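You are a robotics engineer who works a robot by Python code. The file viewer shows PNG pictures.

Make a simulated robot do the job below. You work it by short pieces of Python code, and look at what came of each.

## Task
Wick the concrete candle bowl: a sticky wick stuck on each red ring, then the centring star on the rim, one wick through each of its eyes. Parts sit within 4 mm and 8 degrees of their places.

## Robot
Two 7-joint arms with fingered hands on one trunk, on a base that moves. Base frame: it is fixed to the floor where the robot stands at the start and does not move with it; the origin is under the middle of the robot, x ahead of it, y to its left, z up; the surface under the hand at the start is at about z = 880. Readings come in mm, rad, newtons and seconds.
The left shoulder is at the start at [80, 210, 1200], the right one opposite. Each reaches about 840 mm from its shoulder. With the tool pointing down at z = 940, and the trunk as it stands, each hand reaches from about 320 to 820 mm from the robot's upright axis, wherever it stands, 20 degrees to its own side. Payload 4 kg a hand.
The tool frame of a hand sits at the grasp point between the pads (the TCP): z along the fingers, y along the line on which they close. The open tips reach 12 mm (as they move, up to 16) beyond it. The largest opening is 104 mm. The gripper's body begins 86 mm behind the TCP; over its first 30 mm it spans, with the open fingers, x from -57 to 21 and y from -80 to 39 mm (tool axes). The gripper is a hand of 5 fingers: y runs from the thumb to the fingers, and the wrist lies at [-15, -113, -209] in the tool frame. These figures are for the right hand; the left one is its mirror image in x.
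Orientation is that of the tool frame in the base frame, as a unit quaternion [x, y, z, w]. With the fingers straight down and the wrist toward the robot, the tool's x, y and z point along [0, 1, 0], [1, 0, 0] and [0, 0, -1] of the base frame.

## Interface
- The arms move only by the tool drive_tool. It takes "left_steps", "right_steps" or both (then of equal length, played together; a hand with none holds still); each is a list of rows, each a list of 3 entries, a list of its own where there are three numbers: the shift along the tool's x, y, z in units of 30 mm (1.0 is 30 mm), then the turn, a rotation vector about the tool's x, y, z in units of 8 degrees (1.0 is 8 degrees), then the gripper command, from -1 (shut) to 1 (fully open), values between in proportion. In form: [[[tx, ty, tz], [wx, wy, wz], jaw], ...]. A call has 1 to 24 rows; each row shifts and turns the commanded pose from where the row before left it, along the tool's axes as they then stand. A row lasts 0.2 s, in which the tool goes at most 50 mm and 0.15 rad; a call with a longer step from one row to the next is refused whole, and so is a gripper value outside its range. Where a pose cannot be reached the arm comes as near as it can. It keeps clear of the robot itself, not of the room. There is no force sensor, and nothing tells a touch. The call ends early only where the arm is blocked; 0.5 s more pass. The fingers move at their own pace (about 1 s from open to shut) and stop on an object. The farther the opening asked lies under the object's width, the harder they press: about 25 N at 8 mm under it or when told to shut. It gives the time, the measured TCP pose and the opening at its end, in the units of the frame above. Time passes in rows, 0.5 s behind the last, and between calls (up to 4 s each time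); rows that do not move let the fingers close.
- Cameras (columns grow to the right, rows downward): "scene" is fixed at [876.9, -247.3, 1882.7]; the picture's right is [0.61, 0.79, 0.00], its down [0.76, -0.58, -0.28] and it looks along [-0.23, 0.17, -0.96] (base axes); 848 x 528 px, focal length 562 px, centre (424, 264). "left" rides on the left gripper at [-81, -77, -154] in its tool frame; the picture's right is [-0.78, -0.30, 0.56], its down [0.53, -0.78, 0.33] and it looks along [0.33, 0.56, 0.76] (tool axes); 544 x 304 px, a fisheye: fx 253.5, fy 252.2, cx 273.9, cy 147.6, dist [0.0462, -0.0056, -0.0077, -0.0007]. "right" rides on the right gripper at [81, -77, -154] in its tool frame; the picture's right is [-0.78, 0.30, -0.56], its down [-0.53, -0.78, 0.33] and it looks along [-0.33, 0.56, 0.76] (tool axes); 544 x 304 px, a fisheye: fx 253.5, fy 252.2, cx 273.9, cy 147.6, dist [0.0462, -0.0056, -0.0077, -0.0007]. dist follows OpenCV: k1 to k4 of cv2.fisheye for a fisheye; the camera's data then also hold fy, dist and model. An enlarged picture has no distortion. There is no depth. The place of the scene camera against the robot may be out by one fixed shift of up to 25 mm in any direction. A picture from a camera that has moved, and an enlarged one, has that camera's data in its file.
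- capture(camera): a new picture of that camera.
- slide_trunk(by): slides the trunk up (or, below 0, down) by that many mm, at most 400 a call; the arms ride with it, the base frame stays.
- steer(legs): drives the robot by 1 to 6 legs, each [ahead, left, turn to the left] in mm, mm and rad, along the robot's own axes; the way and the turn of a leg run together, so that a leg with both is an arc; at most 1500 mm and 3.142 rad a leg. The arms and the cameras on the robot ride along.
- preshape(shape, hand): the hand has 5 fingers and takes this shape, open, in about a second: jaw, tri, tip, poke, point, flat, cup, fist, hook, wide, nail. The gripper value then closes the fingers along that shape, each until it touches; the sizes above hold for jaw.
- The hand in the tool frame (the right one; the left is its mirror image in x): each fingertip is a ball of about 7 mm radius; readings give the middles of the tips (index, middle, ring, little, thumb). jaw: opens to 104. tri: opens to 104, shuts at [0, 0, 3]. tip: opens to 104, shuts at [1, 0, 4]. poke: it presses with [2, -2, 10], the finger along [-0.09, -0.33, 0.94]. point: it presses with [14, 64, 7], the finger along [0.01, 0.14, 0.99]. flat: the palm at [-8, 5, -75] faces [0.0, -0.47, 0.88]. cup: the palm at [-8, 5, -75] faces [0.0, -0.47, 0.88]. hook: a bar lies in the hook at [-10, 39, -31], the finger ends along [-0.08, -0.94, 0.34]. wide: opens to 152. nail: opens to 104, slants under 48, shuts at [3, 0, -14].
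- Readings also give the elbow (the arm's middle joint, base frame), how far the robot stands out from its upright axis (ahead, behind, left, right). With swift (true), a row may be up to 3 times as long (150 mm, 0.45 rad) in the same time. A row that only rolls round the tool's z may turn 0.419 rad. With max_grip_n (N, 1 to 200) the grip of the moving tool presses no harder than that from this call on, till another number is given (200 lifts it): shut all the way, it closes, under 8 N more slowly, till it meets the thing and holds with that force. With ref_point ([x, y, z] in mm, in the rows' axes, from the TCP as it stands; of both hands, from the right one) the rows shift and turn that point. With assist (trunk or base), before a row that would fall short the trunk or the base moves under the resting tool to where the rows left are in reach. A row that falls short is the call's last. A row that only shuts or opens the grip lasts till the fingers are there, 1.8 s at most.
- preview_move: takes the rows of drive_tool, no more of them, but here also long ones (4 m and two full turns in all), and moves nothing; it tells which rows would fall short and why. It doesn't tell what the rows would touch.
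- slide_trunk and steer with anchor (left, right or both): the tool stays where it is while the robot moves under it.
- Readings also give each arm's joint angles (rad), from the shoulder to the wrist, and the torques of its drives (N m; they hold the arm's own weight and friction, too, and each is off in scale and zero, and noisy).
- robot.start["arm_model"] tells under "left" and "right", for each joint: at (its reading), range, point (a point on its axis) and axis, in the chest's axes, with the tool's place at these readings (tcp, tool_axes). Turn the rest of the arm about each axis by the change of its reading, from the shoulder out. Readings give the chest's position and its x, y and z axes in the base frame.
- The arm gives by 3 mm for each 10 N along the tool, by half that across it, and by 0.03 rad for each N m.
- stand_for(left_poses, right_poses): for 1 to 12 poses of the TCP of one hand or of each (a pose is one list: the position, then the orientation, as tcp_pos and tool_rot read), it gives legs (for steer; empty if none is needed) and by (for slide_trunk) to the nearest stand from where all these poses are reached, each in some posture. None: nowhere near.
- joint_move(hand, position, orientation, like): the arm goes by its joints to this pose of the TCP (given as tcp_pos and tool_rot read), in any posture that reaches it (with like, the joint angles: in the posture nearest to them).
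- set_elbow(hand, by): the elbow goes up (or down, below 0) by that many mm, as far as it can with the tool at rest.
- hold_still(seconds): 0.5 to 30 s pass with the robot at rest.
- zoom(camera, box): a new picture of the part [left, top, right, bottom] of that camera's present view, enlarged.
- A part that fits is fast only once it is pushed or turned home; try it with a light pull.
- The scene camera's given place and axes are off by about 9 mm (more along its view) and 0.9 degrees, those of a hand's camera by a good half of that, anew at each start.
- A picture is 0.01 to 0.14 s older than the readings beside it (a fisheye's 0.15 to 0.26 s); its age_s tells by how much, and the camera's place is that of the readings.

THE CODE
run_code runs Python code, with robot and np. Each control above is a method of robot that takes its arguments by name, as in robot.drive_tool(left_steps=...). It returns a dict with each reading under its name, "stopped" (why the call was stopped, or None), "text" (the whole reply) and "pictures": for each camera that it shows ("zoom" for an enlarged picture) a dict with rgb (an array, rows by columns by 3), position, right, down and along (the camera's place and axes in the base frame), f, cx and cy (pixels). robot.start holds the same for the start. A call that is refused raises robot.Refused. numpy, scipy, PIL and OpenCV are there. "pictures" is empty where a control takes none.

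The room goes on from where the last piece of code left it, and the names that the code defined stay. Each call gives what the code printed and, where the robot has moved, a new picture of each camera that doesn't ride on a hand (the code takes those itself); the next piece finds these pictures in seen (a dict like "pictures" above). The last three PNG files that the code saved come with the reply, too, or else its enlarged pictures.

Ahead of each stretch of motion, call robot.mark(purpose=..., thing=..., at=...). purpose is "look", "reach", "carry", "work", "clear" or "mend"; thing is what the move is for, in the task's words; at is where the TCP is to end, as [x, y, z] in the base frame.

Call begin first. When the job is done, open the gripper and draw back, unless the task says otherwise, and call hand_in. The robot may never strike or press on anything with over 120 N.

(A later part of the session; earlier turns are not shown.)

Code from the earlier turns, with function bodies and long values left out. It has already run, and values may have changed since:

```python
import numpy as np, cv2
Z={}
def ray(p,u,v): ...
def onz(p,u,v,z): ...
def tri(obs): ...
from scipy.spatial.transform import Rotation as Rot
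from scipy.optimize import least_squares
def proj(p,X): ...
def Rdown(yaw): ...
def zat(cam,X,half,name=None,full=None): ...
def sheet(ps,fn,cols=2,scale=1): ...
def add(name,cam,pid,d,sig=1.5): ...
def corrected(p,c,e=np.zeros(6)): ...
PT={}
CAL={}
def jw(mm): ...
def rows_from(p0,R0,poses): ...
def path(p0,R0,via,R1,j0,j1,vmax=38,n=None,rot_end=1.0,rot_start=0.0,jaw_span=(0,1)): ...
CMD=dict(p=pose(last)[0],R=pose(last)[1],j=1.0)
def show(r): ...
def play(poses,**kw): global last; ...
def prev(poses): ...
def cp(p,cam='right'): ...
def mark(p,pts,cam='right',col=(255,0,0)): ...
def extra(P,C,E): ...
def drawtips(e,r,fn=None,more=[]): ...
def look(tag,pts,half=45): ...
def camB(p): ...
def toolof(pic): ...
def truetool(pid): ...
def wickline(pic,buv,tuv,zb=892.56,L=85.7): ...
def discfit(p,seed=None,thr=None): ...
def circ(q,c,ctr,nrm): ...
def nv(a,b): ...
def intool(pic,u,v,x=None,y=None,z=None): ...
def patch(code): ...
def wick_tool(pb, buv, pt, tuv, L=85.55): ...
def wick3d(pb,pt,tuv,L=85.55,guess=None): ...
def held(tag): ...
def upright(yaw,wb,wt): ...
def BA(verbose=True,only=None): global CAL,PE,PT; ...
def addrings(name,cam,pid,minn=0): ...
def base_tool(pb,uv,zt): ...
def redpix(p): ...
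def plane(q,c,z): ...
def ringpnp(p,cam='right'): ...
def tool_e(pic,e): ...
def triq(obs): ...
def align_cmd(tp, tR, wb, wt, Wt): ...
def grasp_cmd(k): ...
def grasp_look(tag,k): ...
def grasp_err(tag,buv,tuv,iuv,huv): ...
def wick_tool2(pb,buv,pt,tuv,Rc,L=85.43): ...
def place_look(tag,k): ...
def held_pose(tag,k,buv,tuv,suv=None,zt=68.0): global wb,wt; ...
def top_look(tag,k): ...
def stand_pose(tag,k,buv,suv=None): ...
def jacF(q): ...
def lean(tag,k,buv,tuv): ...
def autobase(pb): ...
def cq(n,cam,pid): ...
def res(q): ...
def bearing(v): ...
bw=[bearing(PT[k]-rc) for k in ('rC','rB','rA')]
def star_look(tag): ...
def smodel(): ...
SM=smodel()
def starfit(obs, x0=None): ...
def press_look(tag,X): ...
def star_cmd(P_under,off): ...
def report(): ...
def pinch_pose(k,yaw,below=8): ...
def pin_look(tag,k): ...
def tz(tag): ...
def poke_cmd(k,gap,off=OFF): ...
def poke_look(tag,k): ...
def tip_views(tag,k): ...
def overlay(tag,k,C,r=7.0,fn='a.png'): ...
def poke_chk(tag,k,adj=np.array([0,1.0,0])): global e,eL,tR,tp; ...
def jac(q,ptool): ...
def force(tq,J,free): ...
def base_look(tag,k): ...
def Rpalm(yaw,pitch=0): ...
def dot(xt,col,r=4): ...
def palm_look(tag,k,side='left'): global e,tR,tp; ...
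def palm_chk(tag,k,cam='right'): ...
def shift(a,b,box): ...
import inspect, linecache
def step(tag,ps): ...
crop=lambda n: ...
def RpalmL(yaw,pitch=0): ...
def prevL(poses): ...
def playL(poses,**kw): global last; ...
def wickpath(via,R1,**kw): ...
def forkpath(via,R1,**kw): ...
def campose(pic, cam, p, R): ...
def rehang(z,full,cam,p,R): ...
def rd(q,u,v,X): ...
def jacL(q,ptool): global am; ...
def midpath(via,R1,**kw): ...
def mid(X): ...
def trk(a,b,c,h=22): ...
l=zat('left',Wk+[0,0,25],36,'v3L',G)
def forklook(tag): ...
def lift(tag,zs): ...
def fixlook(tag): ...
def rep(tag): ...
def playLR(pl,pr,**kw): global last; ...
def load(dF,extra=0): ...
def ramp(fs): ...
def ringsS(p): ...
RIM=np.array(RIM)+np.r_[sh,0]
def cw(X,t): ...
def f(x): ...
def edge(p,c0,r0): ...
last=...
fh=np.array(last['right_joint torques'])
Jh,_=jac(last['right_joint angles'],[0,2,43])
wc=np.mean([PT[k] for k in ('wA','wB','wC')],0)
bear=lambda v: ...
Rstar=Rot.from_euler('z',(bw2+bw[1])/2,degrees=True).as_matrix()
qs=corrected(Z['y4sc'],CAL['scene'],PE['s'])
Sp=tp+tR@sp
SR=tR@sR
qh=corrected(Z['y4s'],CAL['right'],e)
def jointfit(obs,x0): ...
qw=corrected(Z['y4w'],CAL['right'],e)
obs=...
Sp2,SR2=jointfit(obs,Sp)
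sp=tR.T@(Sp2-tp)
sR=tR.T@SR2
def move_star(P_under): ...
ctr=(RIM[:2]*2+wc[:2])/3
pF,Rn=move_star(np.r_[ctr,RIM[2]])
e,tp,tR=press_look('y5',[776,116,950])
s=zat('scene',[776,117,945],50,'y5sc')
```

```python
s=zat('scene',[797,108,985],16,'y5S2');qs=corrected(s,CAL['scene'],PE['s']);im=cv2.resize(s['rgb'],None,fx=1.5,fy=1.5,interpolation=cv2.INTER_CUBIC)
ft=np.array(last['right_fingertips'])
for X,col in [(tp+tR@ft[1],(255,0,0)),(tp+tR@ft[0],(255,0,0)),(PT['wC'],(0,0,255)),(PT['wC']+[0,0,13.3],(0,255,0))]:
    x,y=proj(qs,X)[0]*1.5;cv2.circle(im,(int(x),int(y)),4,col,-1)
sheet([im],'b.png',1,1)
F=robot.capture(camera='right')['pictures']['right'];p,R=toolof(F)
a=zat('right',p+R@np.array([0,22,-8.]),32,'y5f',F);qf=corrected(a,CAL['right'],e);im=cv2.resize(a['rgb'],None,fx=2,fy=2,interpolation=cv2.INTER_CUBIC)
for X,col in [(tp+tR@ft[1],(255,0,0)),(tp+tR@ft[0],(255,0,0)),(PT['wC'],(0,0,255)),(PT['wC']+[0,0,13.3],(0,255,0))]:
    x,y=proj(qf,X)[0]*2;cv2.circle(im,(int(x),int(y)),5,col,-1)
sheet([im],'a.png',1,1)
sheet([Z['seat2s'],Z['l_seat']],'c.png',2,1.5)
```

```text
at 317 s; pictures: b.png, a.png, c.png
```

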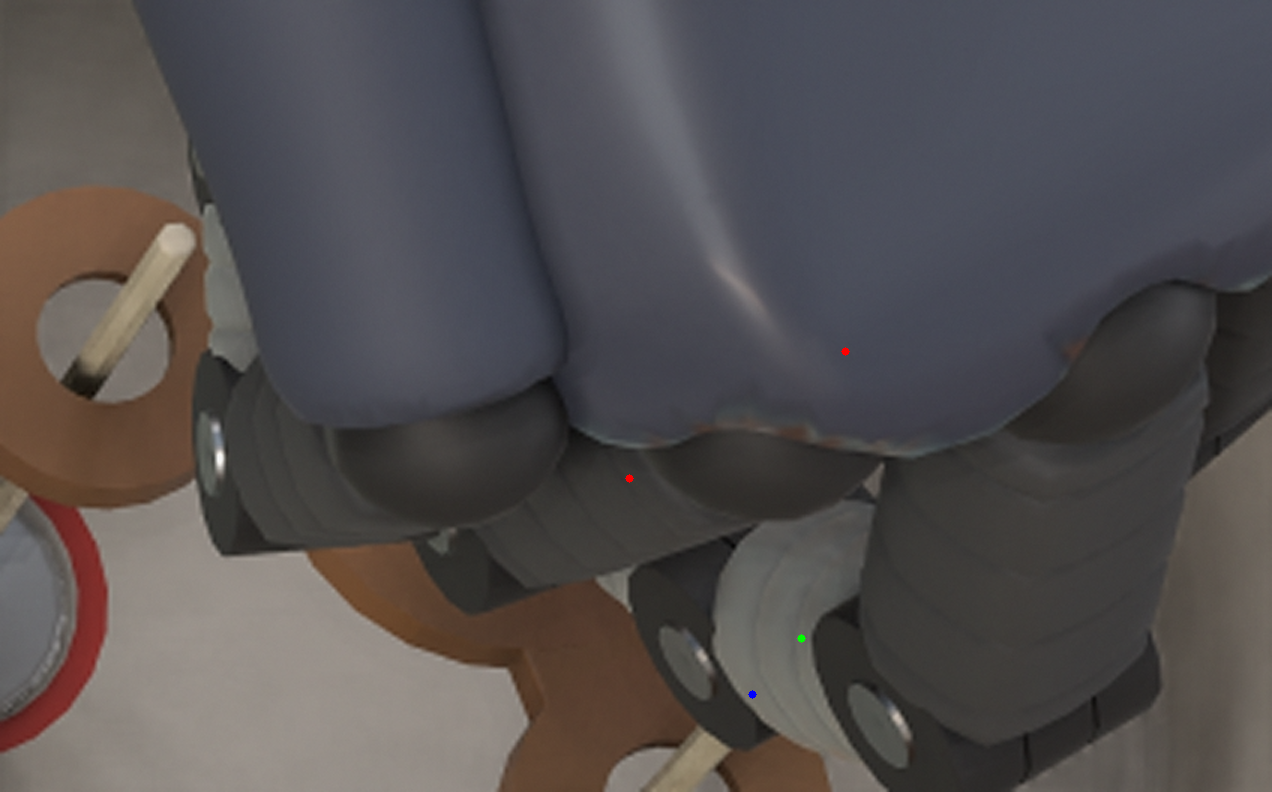

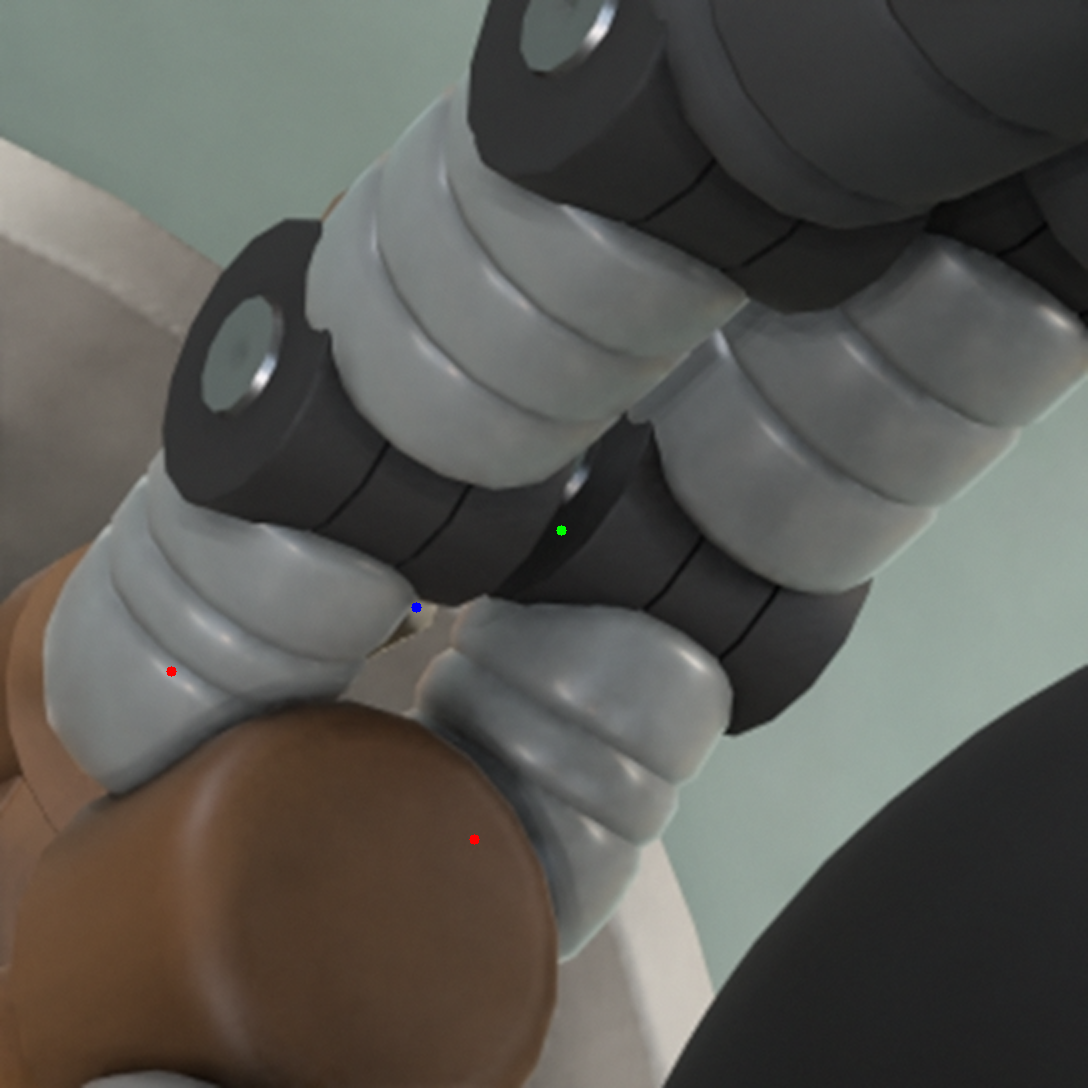

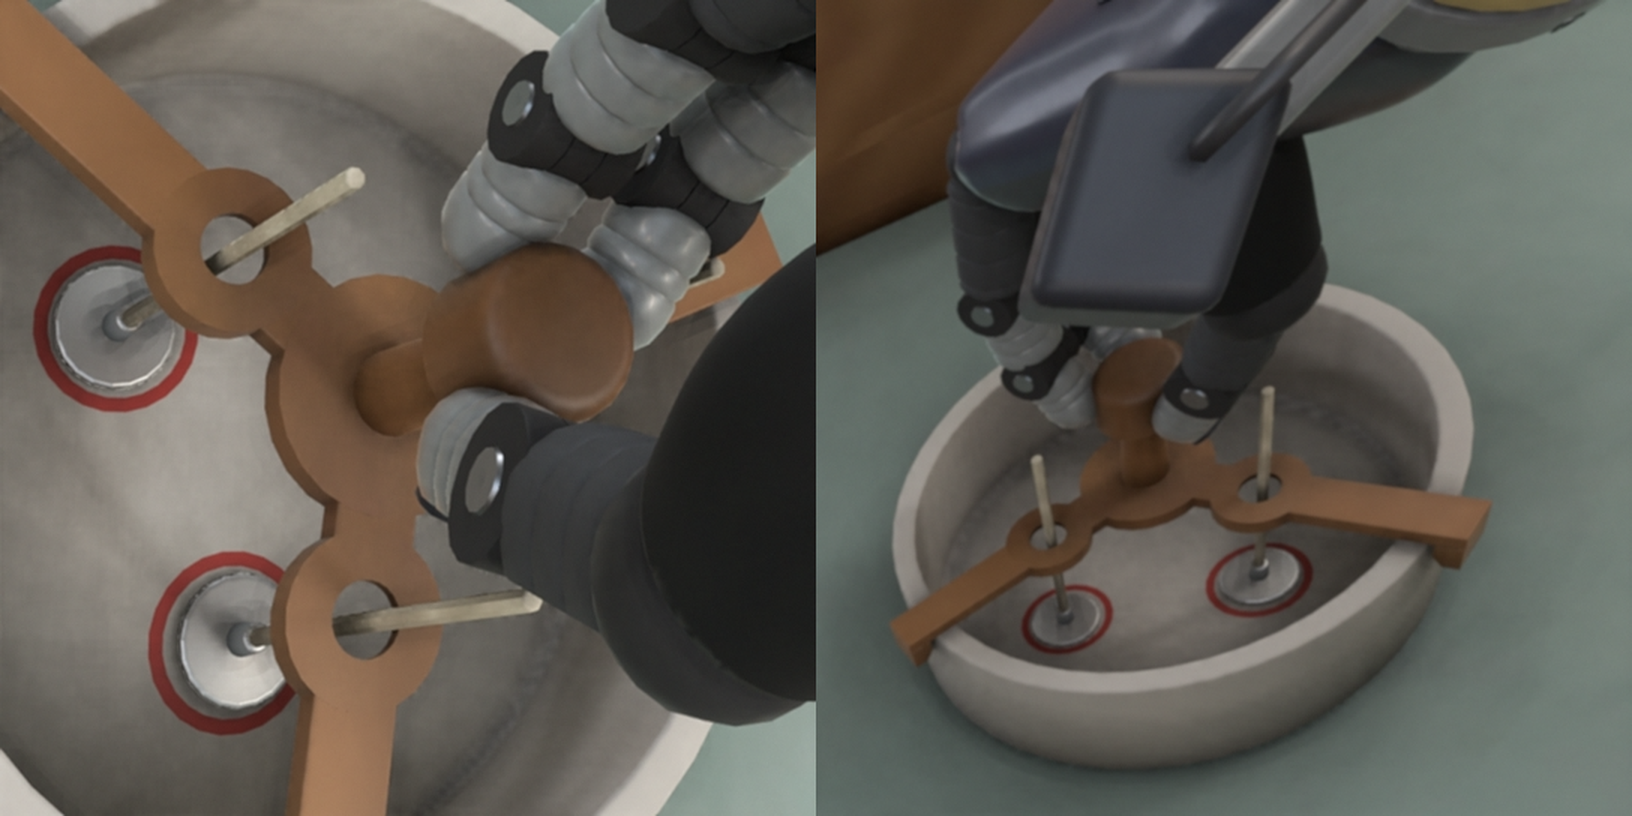

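```python
def tplane(q_,u,v,x):
    o_,d_=ray(q_,u,v);o_=tR.T@(o_-tp);d_=tR.T@d_;return o_+d_*(x-o_[0])/d_[0]
for x in (-16,-17.5,-19): print('middle DIP',tplane(qs,688/1.5,662/1.5,x),'PIP',tplane(qs,880/1.5,725/1.5,x))
for x in (16.5,17.5,18.5): print('index DIP',tplane(qf,238/2,350/2,x),'PIP',tplane(qf,565/2,12/2,x))
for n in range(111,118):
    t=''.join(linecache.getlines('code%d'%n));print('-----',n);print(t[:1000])
print([k for k in Z if k[0]=='g'])
```

```text
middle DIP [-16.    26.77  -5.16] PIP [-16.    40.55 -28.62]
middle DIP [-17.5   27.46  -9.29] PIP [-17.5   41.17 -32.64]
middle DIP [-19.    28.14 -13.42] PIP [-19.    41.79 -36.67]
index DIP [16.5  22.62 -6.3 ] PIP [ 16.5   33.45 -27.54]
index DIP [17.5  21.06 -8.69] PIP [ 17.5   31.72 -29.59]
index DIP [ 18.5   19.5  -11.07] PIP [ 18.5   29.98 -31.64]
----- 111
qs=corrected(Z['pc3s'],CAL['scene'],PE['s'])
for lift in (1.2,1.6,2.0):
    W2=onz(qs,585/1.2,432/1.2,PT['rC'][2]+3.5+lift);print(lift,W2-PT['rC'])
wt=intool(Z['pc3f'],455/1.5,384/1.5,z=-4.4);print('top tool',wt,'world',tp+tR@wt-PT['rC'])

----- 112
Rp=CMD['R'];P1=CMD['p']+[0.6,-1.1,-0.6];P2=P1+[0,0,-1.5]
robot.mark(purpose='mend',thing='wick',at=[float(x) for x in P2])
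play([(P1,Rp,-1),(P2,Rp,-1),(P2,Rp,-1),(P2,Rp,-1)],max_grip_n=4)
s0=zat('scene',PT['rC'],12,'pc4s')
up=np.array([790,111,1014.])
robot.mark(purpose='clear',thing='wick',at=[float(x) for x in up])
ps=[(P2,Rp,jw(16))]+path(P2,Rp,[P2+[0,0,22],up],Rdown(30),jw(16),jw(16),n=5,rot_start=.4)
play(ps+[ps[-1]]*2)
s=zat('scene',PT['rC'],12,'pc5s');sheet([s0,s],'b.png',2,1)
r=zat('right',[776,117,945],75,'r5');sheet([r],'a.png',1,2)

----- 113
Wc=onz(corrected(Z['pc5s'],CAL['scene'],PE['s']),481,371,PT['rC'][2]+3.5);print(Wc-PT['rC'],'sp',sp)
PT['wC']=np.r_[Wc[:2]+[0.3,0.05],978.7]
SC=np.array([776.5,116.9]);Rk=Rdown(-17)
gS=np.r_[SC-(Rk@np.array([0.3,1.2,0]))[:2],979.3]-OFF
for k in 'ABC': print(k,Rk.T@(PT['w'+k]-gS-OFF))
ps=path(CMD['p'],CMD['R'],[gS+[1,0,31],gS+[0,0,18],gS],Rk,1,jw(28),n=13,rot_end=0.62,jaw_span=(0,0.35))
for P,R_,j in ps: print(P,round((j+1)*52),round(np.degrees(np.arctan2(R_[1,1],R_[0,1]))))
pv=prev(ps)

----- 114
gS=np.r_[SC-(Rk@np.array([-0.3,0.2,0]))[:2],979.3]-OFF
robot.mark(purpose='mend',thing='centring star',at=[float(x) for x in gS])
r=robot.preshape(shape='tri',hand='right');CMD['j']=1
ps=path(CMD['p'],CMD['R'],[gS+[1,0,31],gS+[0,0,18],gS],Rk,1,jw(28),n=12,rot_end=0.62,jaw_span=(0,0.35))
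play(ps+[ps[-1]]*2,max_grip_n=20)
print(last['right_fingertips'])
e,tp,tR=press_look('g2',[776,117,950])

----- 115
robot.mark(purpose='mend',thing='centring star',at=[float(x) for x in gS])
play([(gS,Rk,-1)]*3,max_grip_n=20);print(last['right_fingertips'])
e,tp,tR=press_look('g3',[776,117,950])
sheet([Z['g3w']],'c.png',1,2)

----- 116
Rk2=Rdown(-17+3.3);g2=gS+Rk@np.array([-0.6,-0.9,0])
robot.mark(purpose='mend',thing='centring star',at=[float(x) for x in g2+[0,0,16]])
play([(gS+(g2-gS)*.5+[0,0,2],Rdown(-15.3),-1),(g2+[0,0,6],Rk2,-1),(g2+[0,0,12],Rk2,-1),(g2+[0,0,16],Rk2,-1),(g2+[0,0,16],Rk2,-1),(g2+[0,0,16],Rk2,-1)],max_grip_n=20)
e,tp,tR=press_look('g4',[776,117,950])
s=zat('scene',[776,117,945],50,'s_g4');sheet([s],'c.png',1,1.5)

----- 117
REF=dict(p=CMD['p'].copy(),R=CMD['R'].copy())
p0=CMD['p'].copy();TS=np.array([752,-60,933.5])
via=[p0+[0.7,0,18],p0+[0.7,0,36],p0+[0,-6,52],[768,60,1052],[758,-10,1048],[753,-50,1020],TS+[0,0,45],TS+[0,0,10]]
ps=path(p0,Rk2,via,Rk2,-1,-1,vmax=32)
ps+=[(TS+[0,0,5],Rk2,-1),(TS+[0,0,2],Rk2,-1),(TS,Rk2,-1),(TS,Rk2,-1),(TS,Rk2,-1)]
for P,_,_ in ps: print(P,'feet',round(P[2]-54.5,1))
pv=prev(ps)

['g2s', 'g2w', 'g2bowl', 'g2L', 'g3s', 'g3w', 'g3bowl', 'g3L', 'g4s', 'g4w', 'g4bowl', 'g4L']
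at 317 s; pictures: none, as the robot has not moved
```

```python
ty=Rn[:,1]*[1,1,0]
pH=pF+[0,0,2.2]-0.9*ty
robot.mark(purpose='carry',thing='centring star',at=[float(x) for x in pH])
s0=zat('scene',PT['rC']+[0,0,30],12,'y5C')
play([(pH+[0,0,dz]+f*0.9*ty,Rn,-1) for dz,f in ((10,.6),(7.5,.3),(4.5,0),(2,0),(0.5,0),(0,0),(0,0),(0,0),(0,0))]);force(last['right_joint torques'],Jh,fh)
e,tp,tR=press_look('y6',[776,116,935]);report()
s1=zat('scene',PT['rC']+[0,0,30],12,'y6C');sheet([s0,s1],'b.png',2,1)
s=zat('scene',[776,117,935],52,'y6sc');sheet([s],'c.png',1,1.5);sheet([Z['y6w'],Z['y6L']],'a.png',2,1.6)
print('C top in tool',tR.T@(PT['wC']-tp))
```

```text
t 319.2 stop None tcp [775.2 116.6 979.5] cmd [773.59 117.45 981.05] rot err deg [-0.05 -0.1   0.24] open 12.8
 tips [9.3, 11.8, 4.1] [1.0, -15.2, 2.1] q [0.452, 1.613, -1.669, 1.466, 0.944, -1.316, 1.438] tq [0.97, 11.07, 3.47, 0.82, -0.77, 0.24, 0.06]
Fz only 0.1 F [ 0.48  0.35 -0.67] per joint [-421.9    -0.35   -0.21   12.78    0.      3.63   -1.12]
pnp [ 0.02 -0.99  1.07] [-0.04  0.01  0.08] rms 0.5945167473560744 4636
true tcp [775.82 116.69 979.43] true-cmd [ 2.23 -0.76 -1.62]
star centre - rim centre [-0.28  0.44] underside over rim 1.5213709563730617 rot vs rings [-0.12 -0.18  0.02]
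B [ -1.33   0.85 -37.4 ]
A [ -1.08   1.02 -37.35]
C [  0.62   0.24 -37.21]
C top in tool [-6.7  29.19  1.57]
at 319 s; pictures: scene, b.png, c.png, a.png
```

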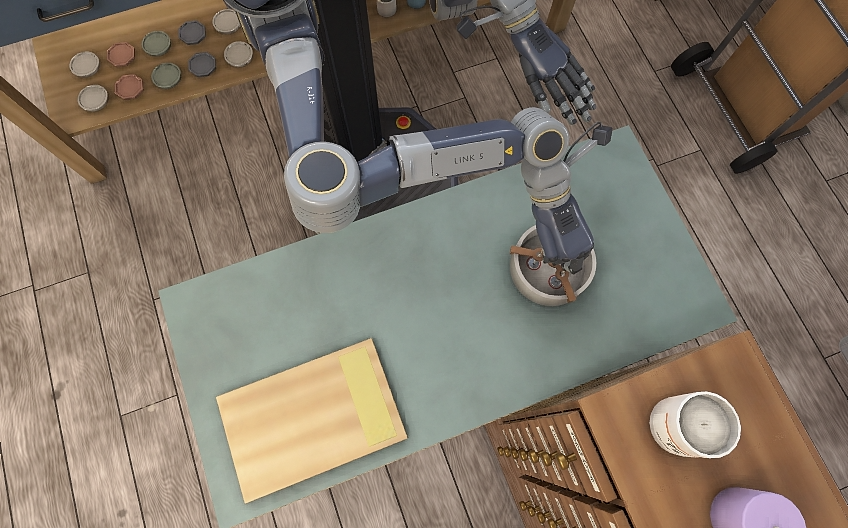

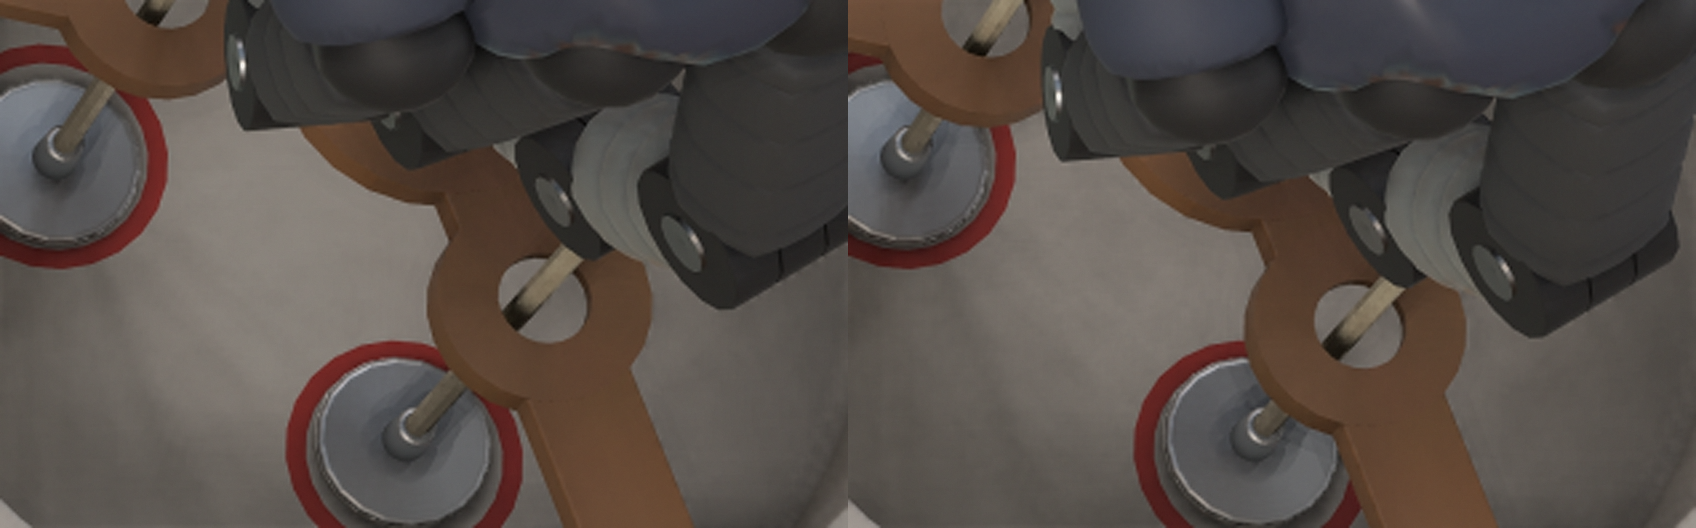

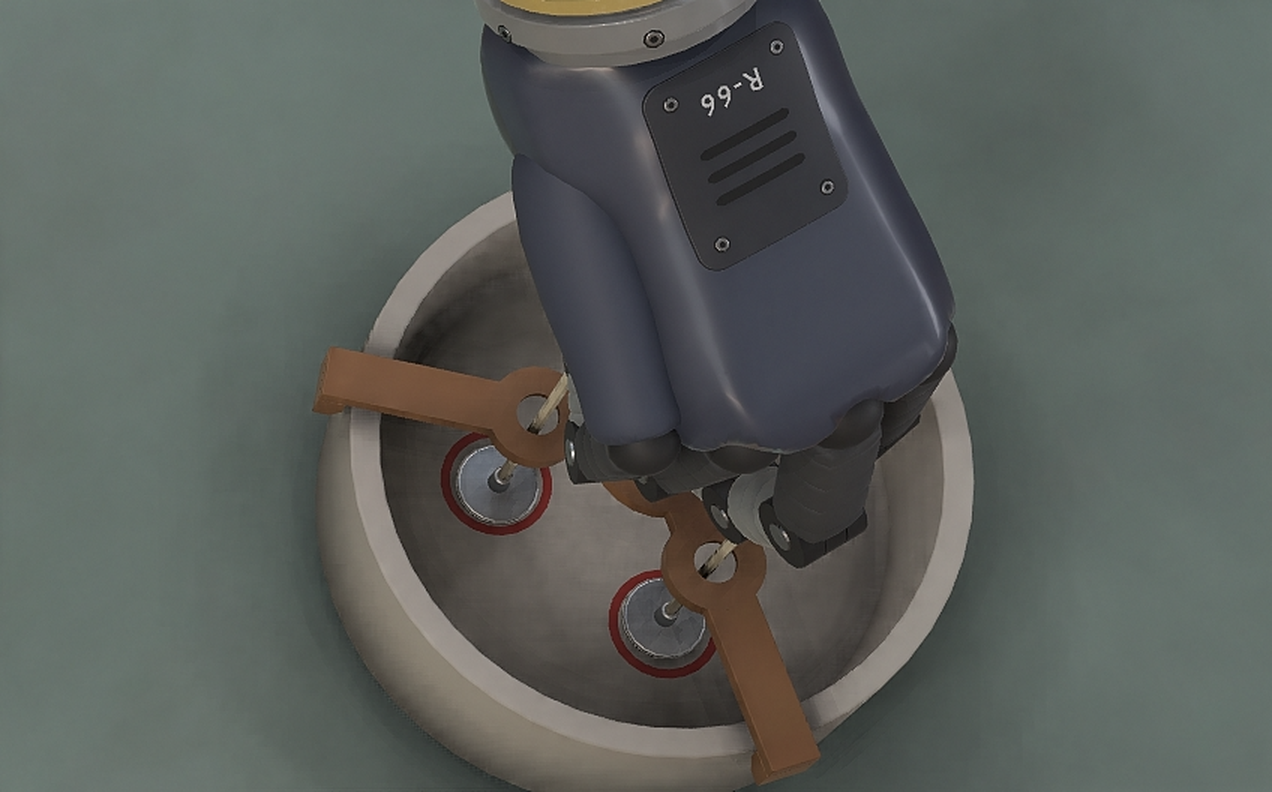

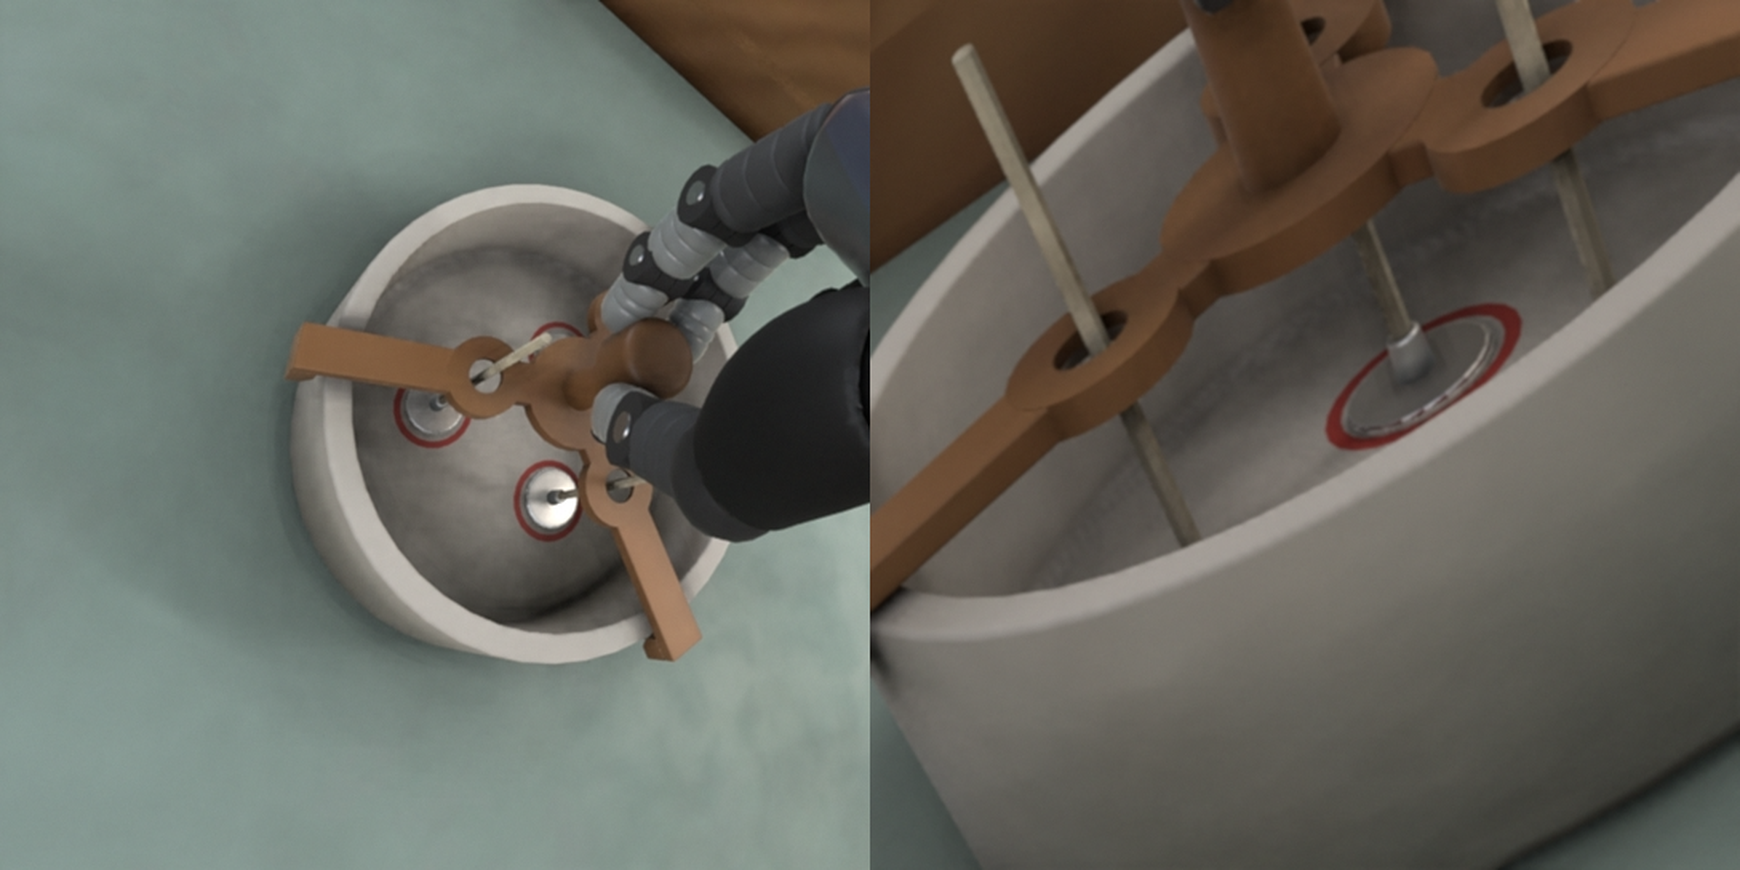

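```python
q1=pH-1.8*ty+[0,0,1.3]
robot.mark(purpose='clear',thing='centring star',at=[float(x) for x in q1+[0,0,18]])
play([(q1,Rn,jw(20)),(q1,Rn,jw(20)),(q1,Rn,jw(20)),(q1+[0,0,2],Rn,jw(20)),(q1+[0,0,6],Rn,jw(20)),(q1+[0,0,12],Rn,jw(20)),(q1+[0,0,18],Rn,jw(20))]);print(last['right_fingertips'])
F=robot.capture(camera='right')['pictures']['right']
r=zat('right',[776,116,945],85,'y7r',F);l=zat('left',[776,116,935],40,'y7L');sheet([r,l],'a.png',2,1.6)
s1=zat('scene',PT['rC']+[0,0,30],12,'y7C');sheet([Z['y6C'],s1],'b.png',2,1)
```

```text
t 321.1 stop None tcp [773.6 118.2 999.6] cmd [ 771.81  117.69 1000.35] rot err deg [-0.05 -0.1   0.24] open 21.3
 tips [7.7, 16.5, 4.6] [0.3, -18.2, 3.0] q [0.456, 1.651, -1.637, 1.475, 0.984, -1.346, 1.421] tq [0.41, 10.56, 3.44, 0.43, -0.82, 0.28, 0.05]
[[7.7, 16.5, 4.6], [-8.4, 16.4, 3.4], [-25.4, -7.1, -55.9], [-35.8, -7.3, -62.1], [0.3, -18.2, 3.0]]
at 321 s; pictures: scene, a.png, b.png
```

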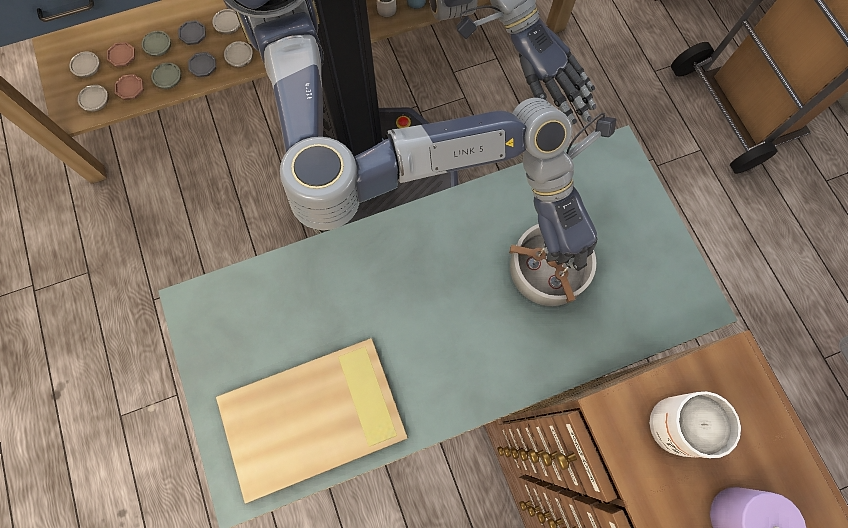

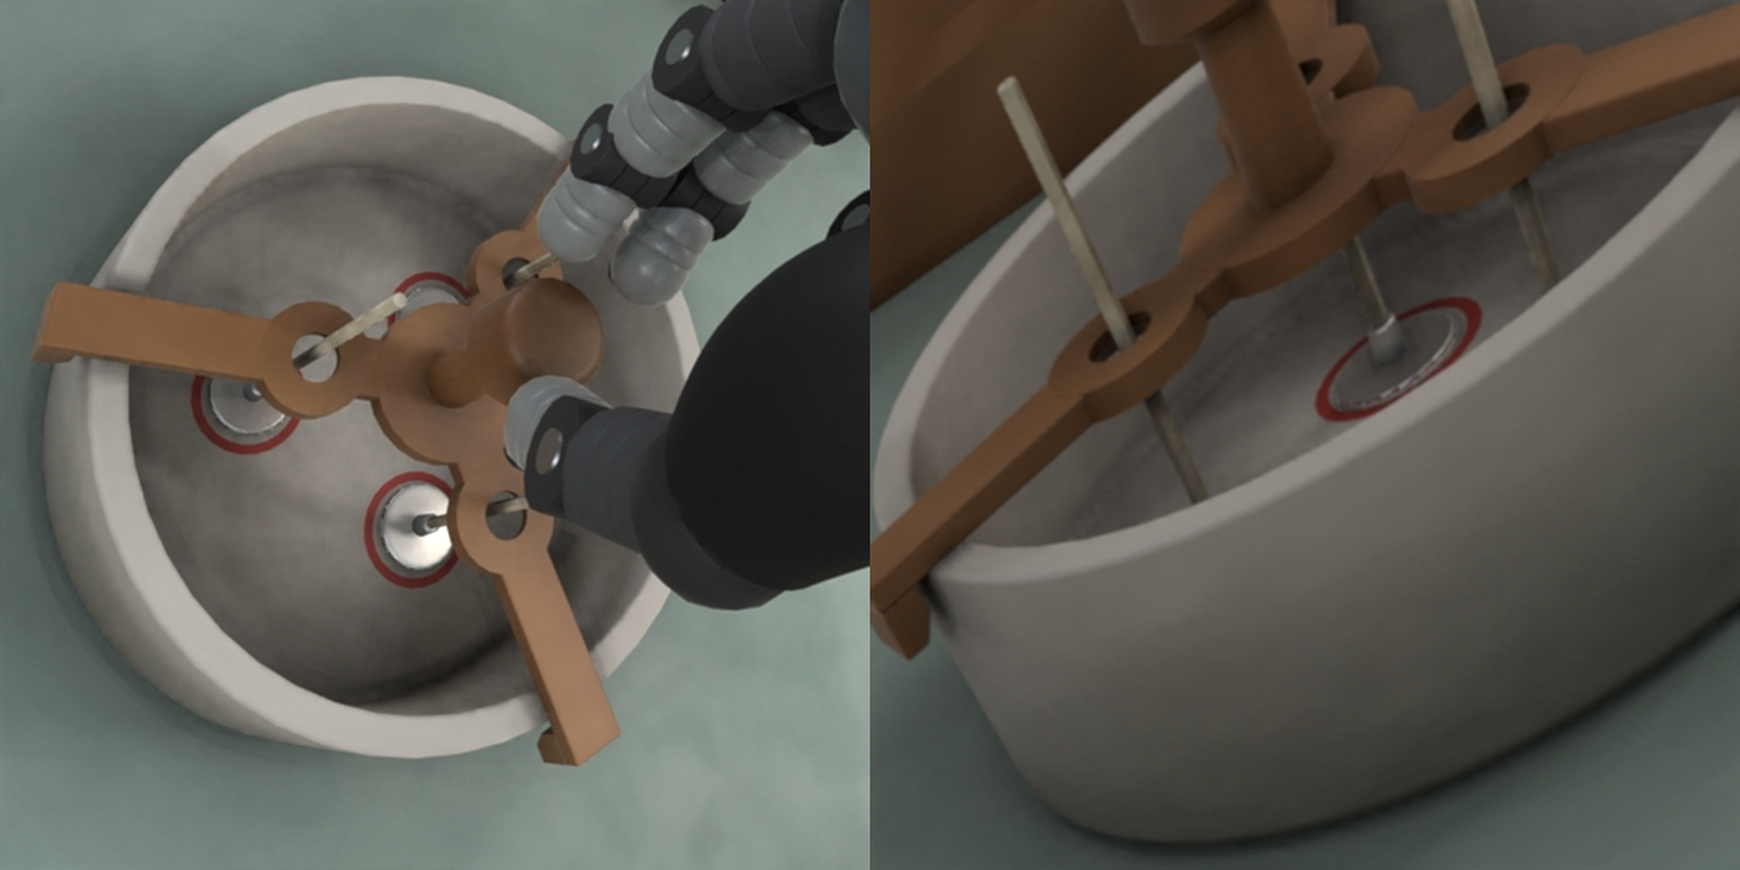

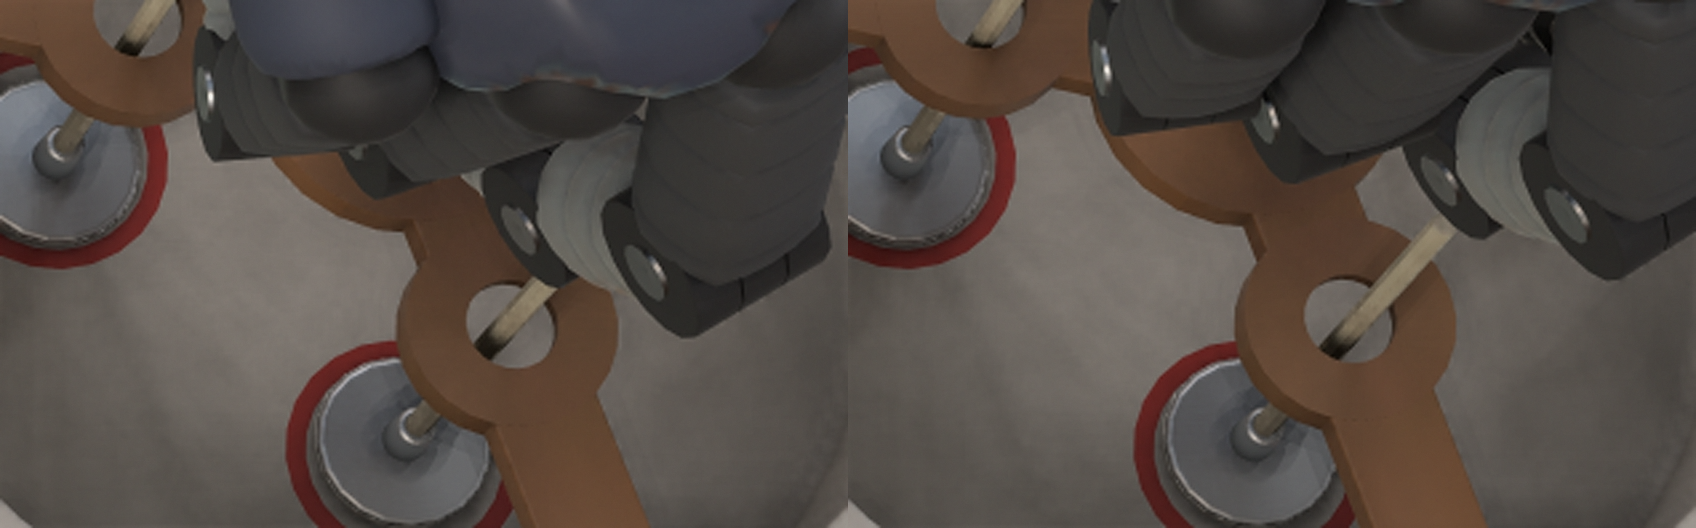

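```python
fin=np.array([690,-40,1075.])
ps=path(CMD['p'],CMD['R'],[CMD['p']+[-3,-4,25],[745,55,1058],fin],Rdown(0),jw(20),1,vmax=36,jaw_span=(.2,.9),rot_start=.15)
pv=prev(ps)
robot.mark(purpose='clear',thing='centring star',at=[float(x) for x in fin])
if 'every row' in pv['text']:
    play(ps+[ps[-1]]*3)
    s=zat('scene',[776,116,935],46,'zS');sheet([s],'a.png',1,1.8)
    F=robot.capture(camera='right')['pictures']['right'];Z['zF']=F
    r=zat('right',[776,116,935],62,'zR',F);sheet([r],'b.png',1,2)
    l=zat('left',[776,116,935],55,'zL');sheet([l],'c.png',1,2)
```

```text
8 every row is in reach
right fingertips at the last pose, as now bent (base frame): [[709.0, -33.0, 1070.0], [709.0, -50.0, 1071.0], [685.0, -66.0, 1130.0], [684.0, -77.0, 1136.0], [674.0, -41.0, 1071.0]]
t 323.4 stop None tcp [ 691.8  -41.4 1074. ] cmd [ 690.  -40. 1075.] rot err deg [ 0.16 -0.16 -0.16] open 98.6
 tips [9.5, 58.1, 3.2] [0.6, -58.5, 1.4] q [1.093, 1.703, -1.333, 1.906, 1.225, -1.396, 1.018] tq [0.56, 8.62, 3.11, -0.27, -0.7, 0.6, 0.12]
at 323 s; pictures: scene, a.png, b.png, c.png
```

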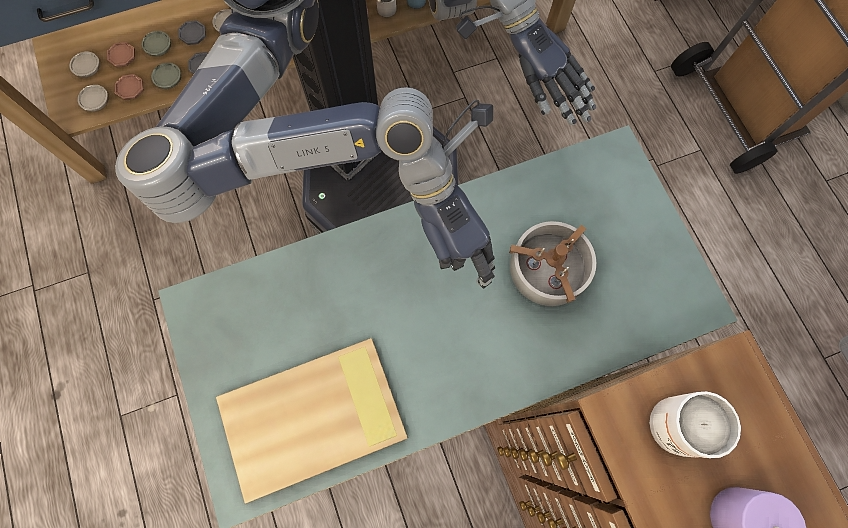

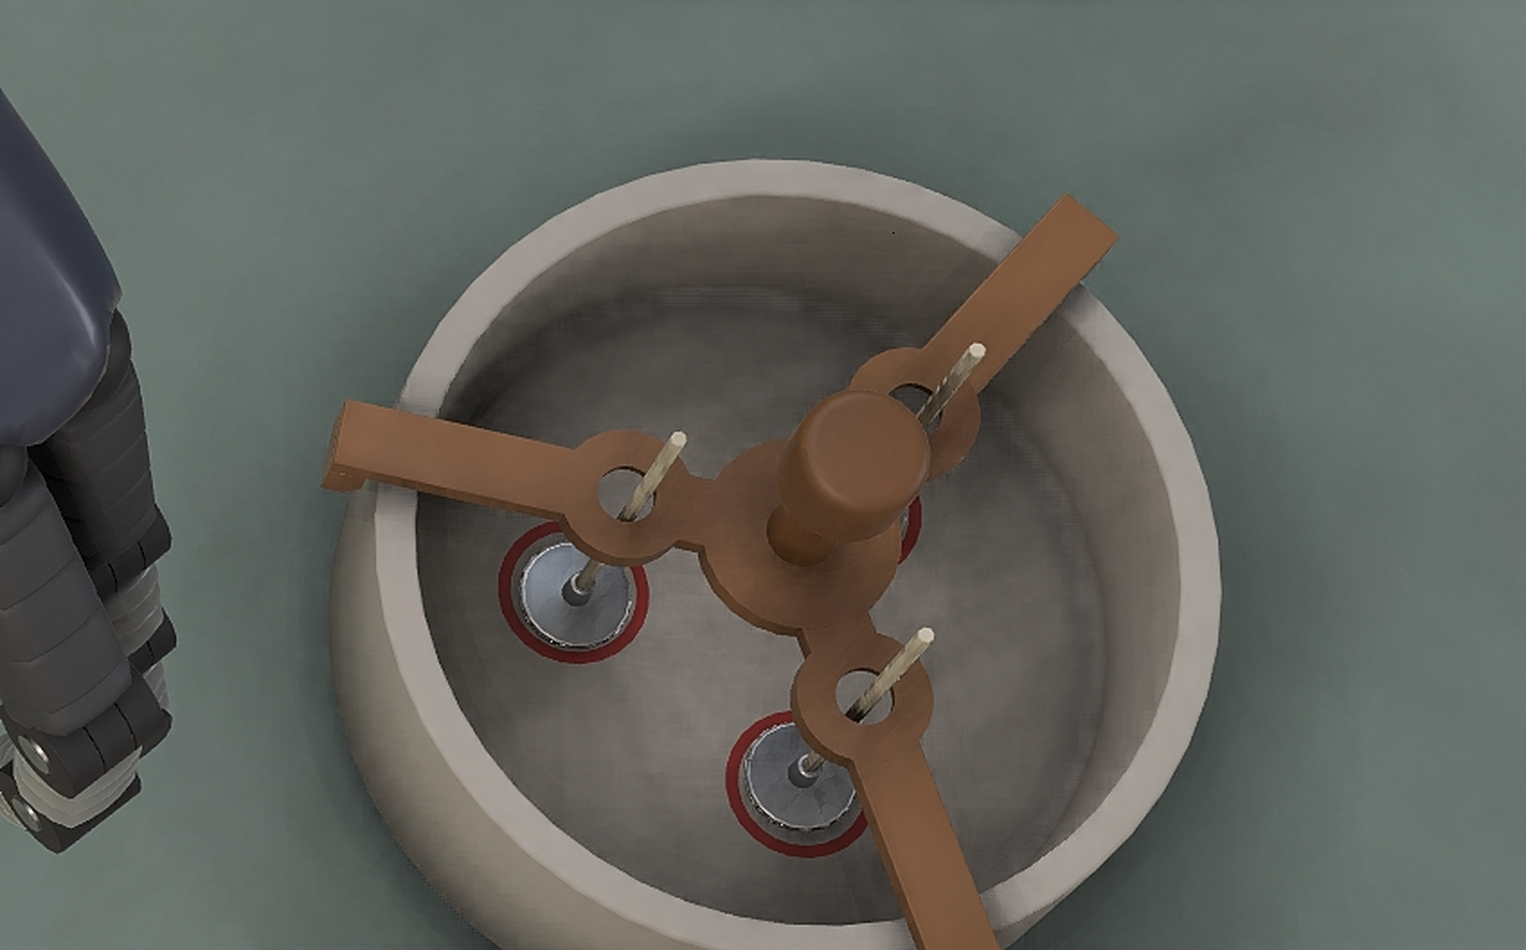

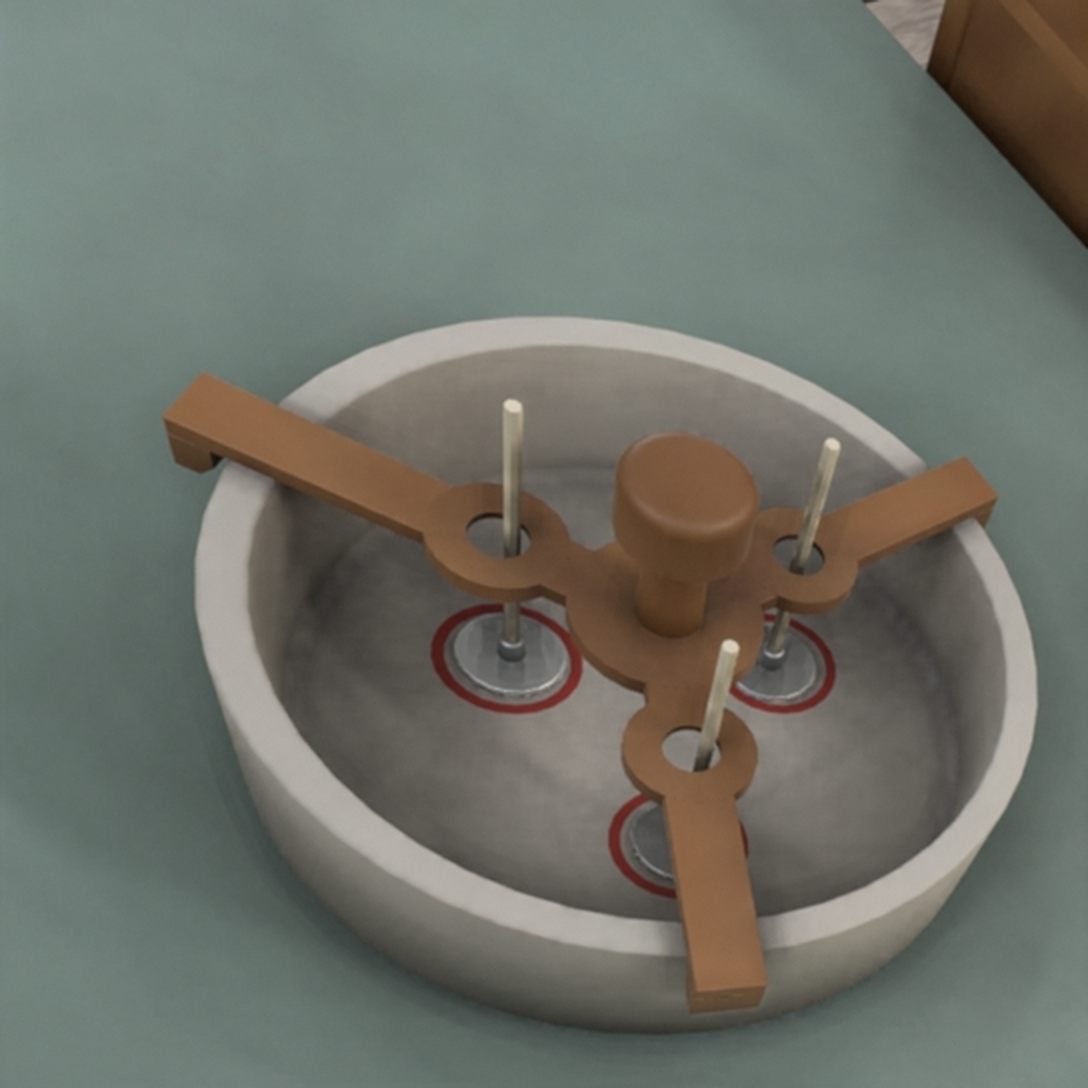

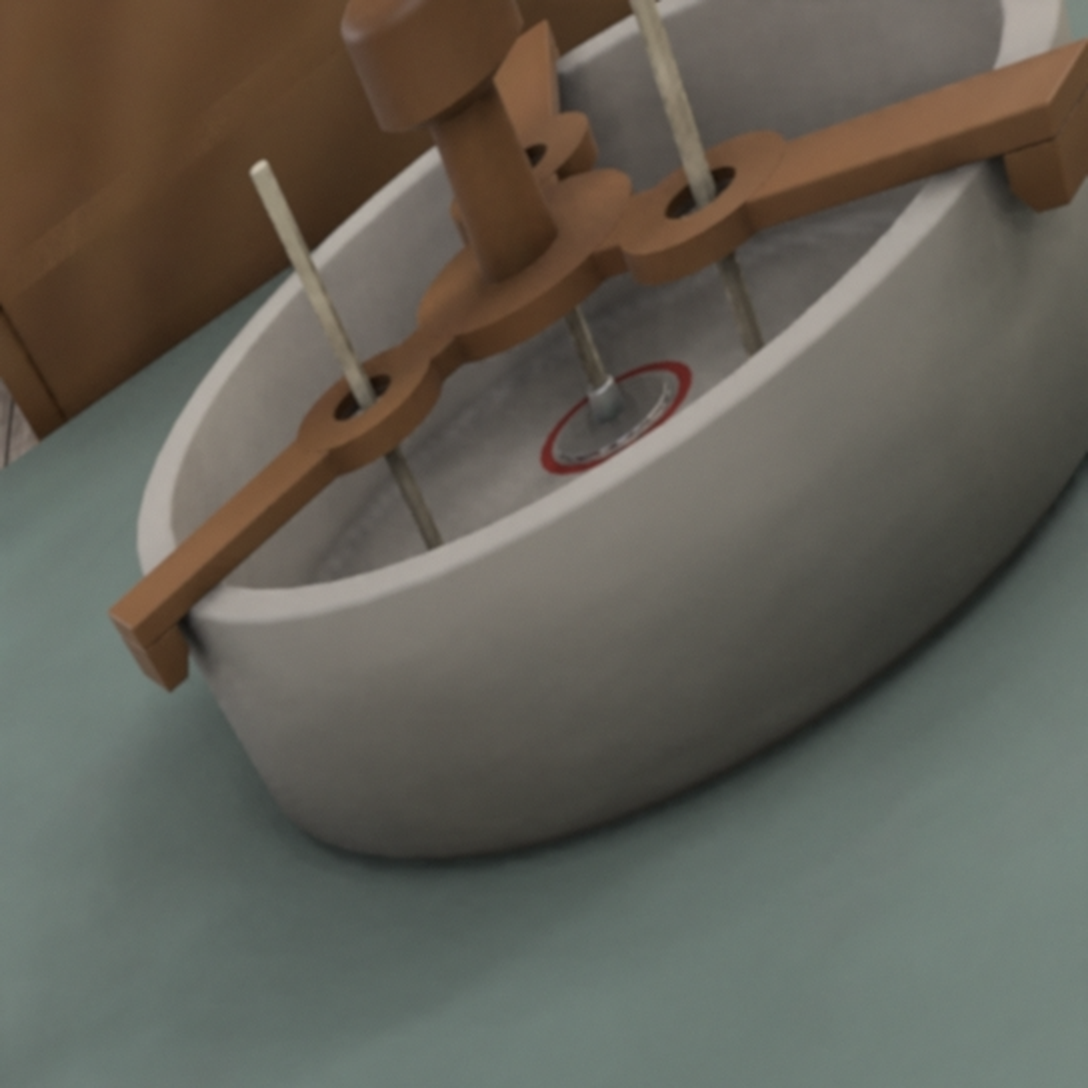

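```python
qs=corrected(Z['zS'],CAL['scene'],PE['s']);e=ringpnp(Z['zR']);qr=corrected(Z['zR'],CAL['right'],e)
SR=Rstar
obs=[(qs,'e2',627,493,1,1.8),(qs,'e3',865,696,1,1.8),(qs,'l1',1067,193,1,1.8),(qs,'r1',1119,237,1,1.8),(qs,'r2',348,401,1,1.8),(qs,'l2',333,462,1,1.8),(qs,'k',868,449,2,1.8),
     (qr,'e1',499,537,1,2),(qr,'e3',798,555,1,2),(qr,'e2',691,750,1,2),(qr,'r1',203,373,1,2),(qr,'l1',164,417,1,2),(qr,'l3',967,458,1,2),(qr,'r3',998,497,1,2),(qr,'r2',693,993,1,2),(qr,'l2',766,987,1,2)]
Sf,Rf=jointfit(obs,np.r_[RIM[:2],940])
print('star off rim centre',Sf[:2]-RIM[:2],'underside over rim',Sf[2]-4-RIM[2],'rot deg vs rings',np.degrees(Rot.from_matrix(Rf@Rot.from_euler('z',bw[1],degrees=True).as_matrix().T).as_rotvec()))
for k,su,ru in (('A',(678,439),(730,648)),('B',(976,350),(513,406)),('C',(926,635),(831,445))):
    X,er=tri([(qs,su[0]/1.8,su[1]/1.8),(qr,ru[0]/2,ru[1]/2)]);print(k,'top off ring centre',(X-PT['r'+k])[:2],'height',X[2]-PT['r'+k][2],er)
for k,su in (('A',(576,593)),('C',(803,772))): print(k,'base',(onz(qs,su[0]/1.8,su[1]/1.8,893.9)-PT['r'+k])[:2])
print('B base',(onz(qr,511/2,652/2,893.9)-PT['rB'])[:2])
st=robot.start['pictures']['scene']['rgb'];now=robot.capture(camera='scene')['pictures']['scene']['rgb'];sheet([st,now],'a.png',2,1)
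```

```text
pnp [ 0.33  0.45 -0.1 ] [-0.03 -0.01  0.1 ] rms 0.5727319619429059 1618
res [-0.2  0.9 -0.3  0.8 -0.1  0.1  1.3  0.6 -0.7 -1.9  0.3  0.4 -0.6  0.1 -0.4  0.1  0.3  0.8 -0.1  0.3  0.  -0.4 -1.3  0.6 -1.1 -1.2  0.9 -0.   0.7  0.2  0.3
 -0.3 -0.7  0.5  0.2]
star off rim centre [-1.43  0.58] underside over rim -0.34217761900720234 rot deg vs rings [-0.06 -0.17 -0.79]
A top off ring centre [ 0.37 -0.49] height 86.58945670349533 [0.0, 0.0]
B top off ring centre [ 0.59 -0.42] height 87.1178242171444 [0.0, 0.0]
C top off ring centre [-1.35  0.67] height 86.31587395627696 [0.0, 0.0]
A base [ 0.58 -0.53]
C base [-1.54  0.84]
B base [ 0.71 -0.08]
at 323 s; pictures: a.png
```

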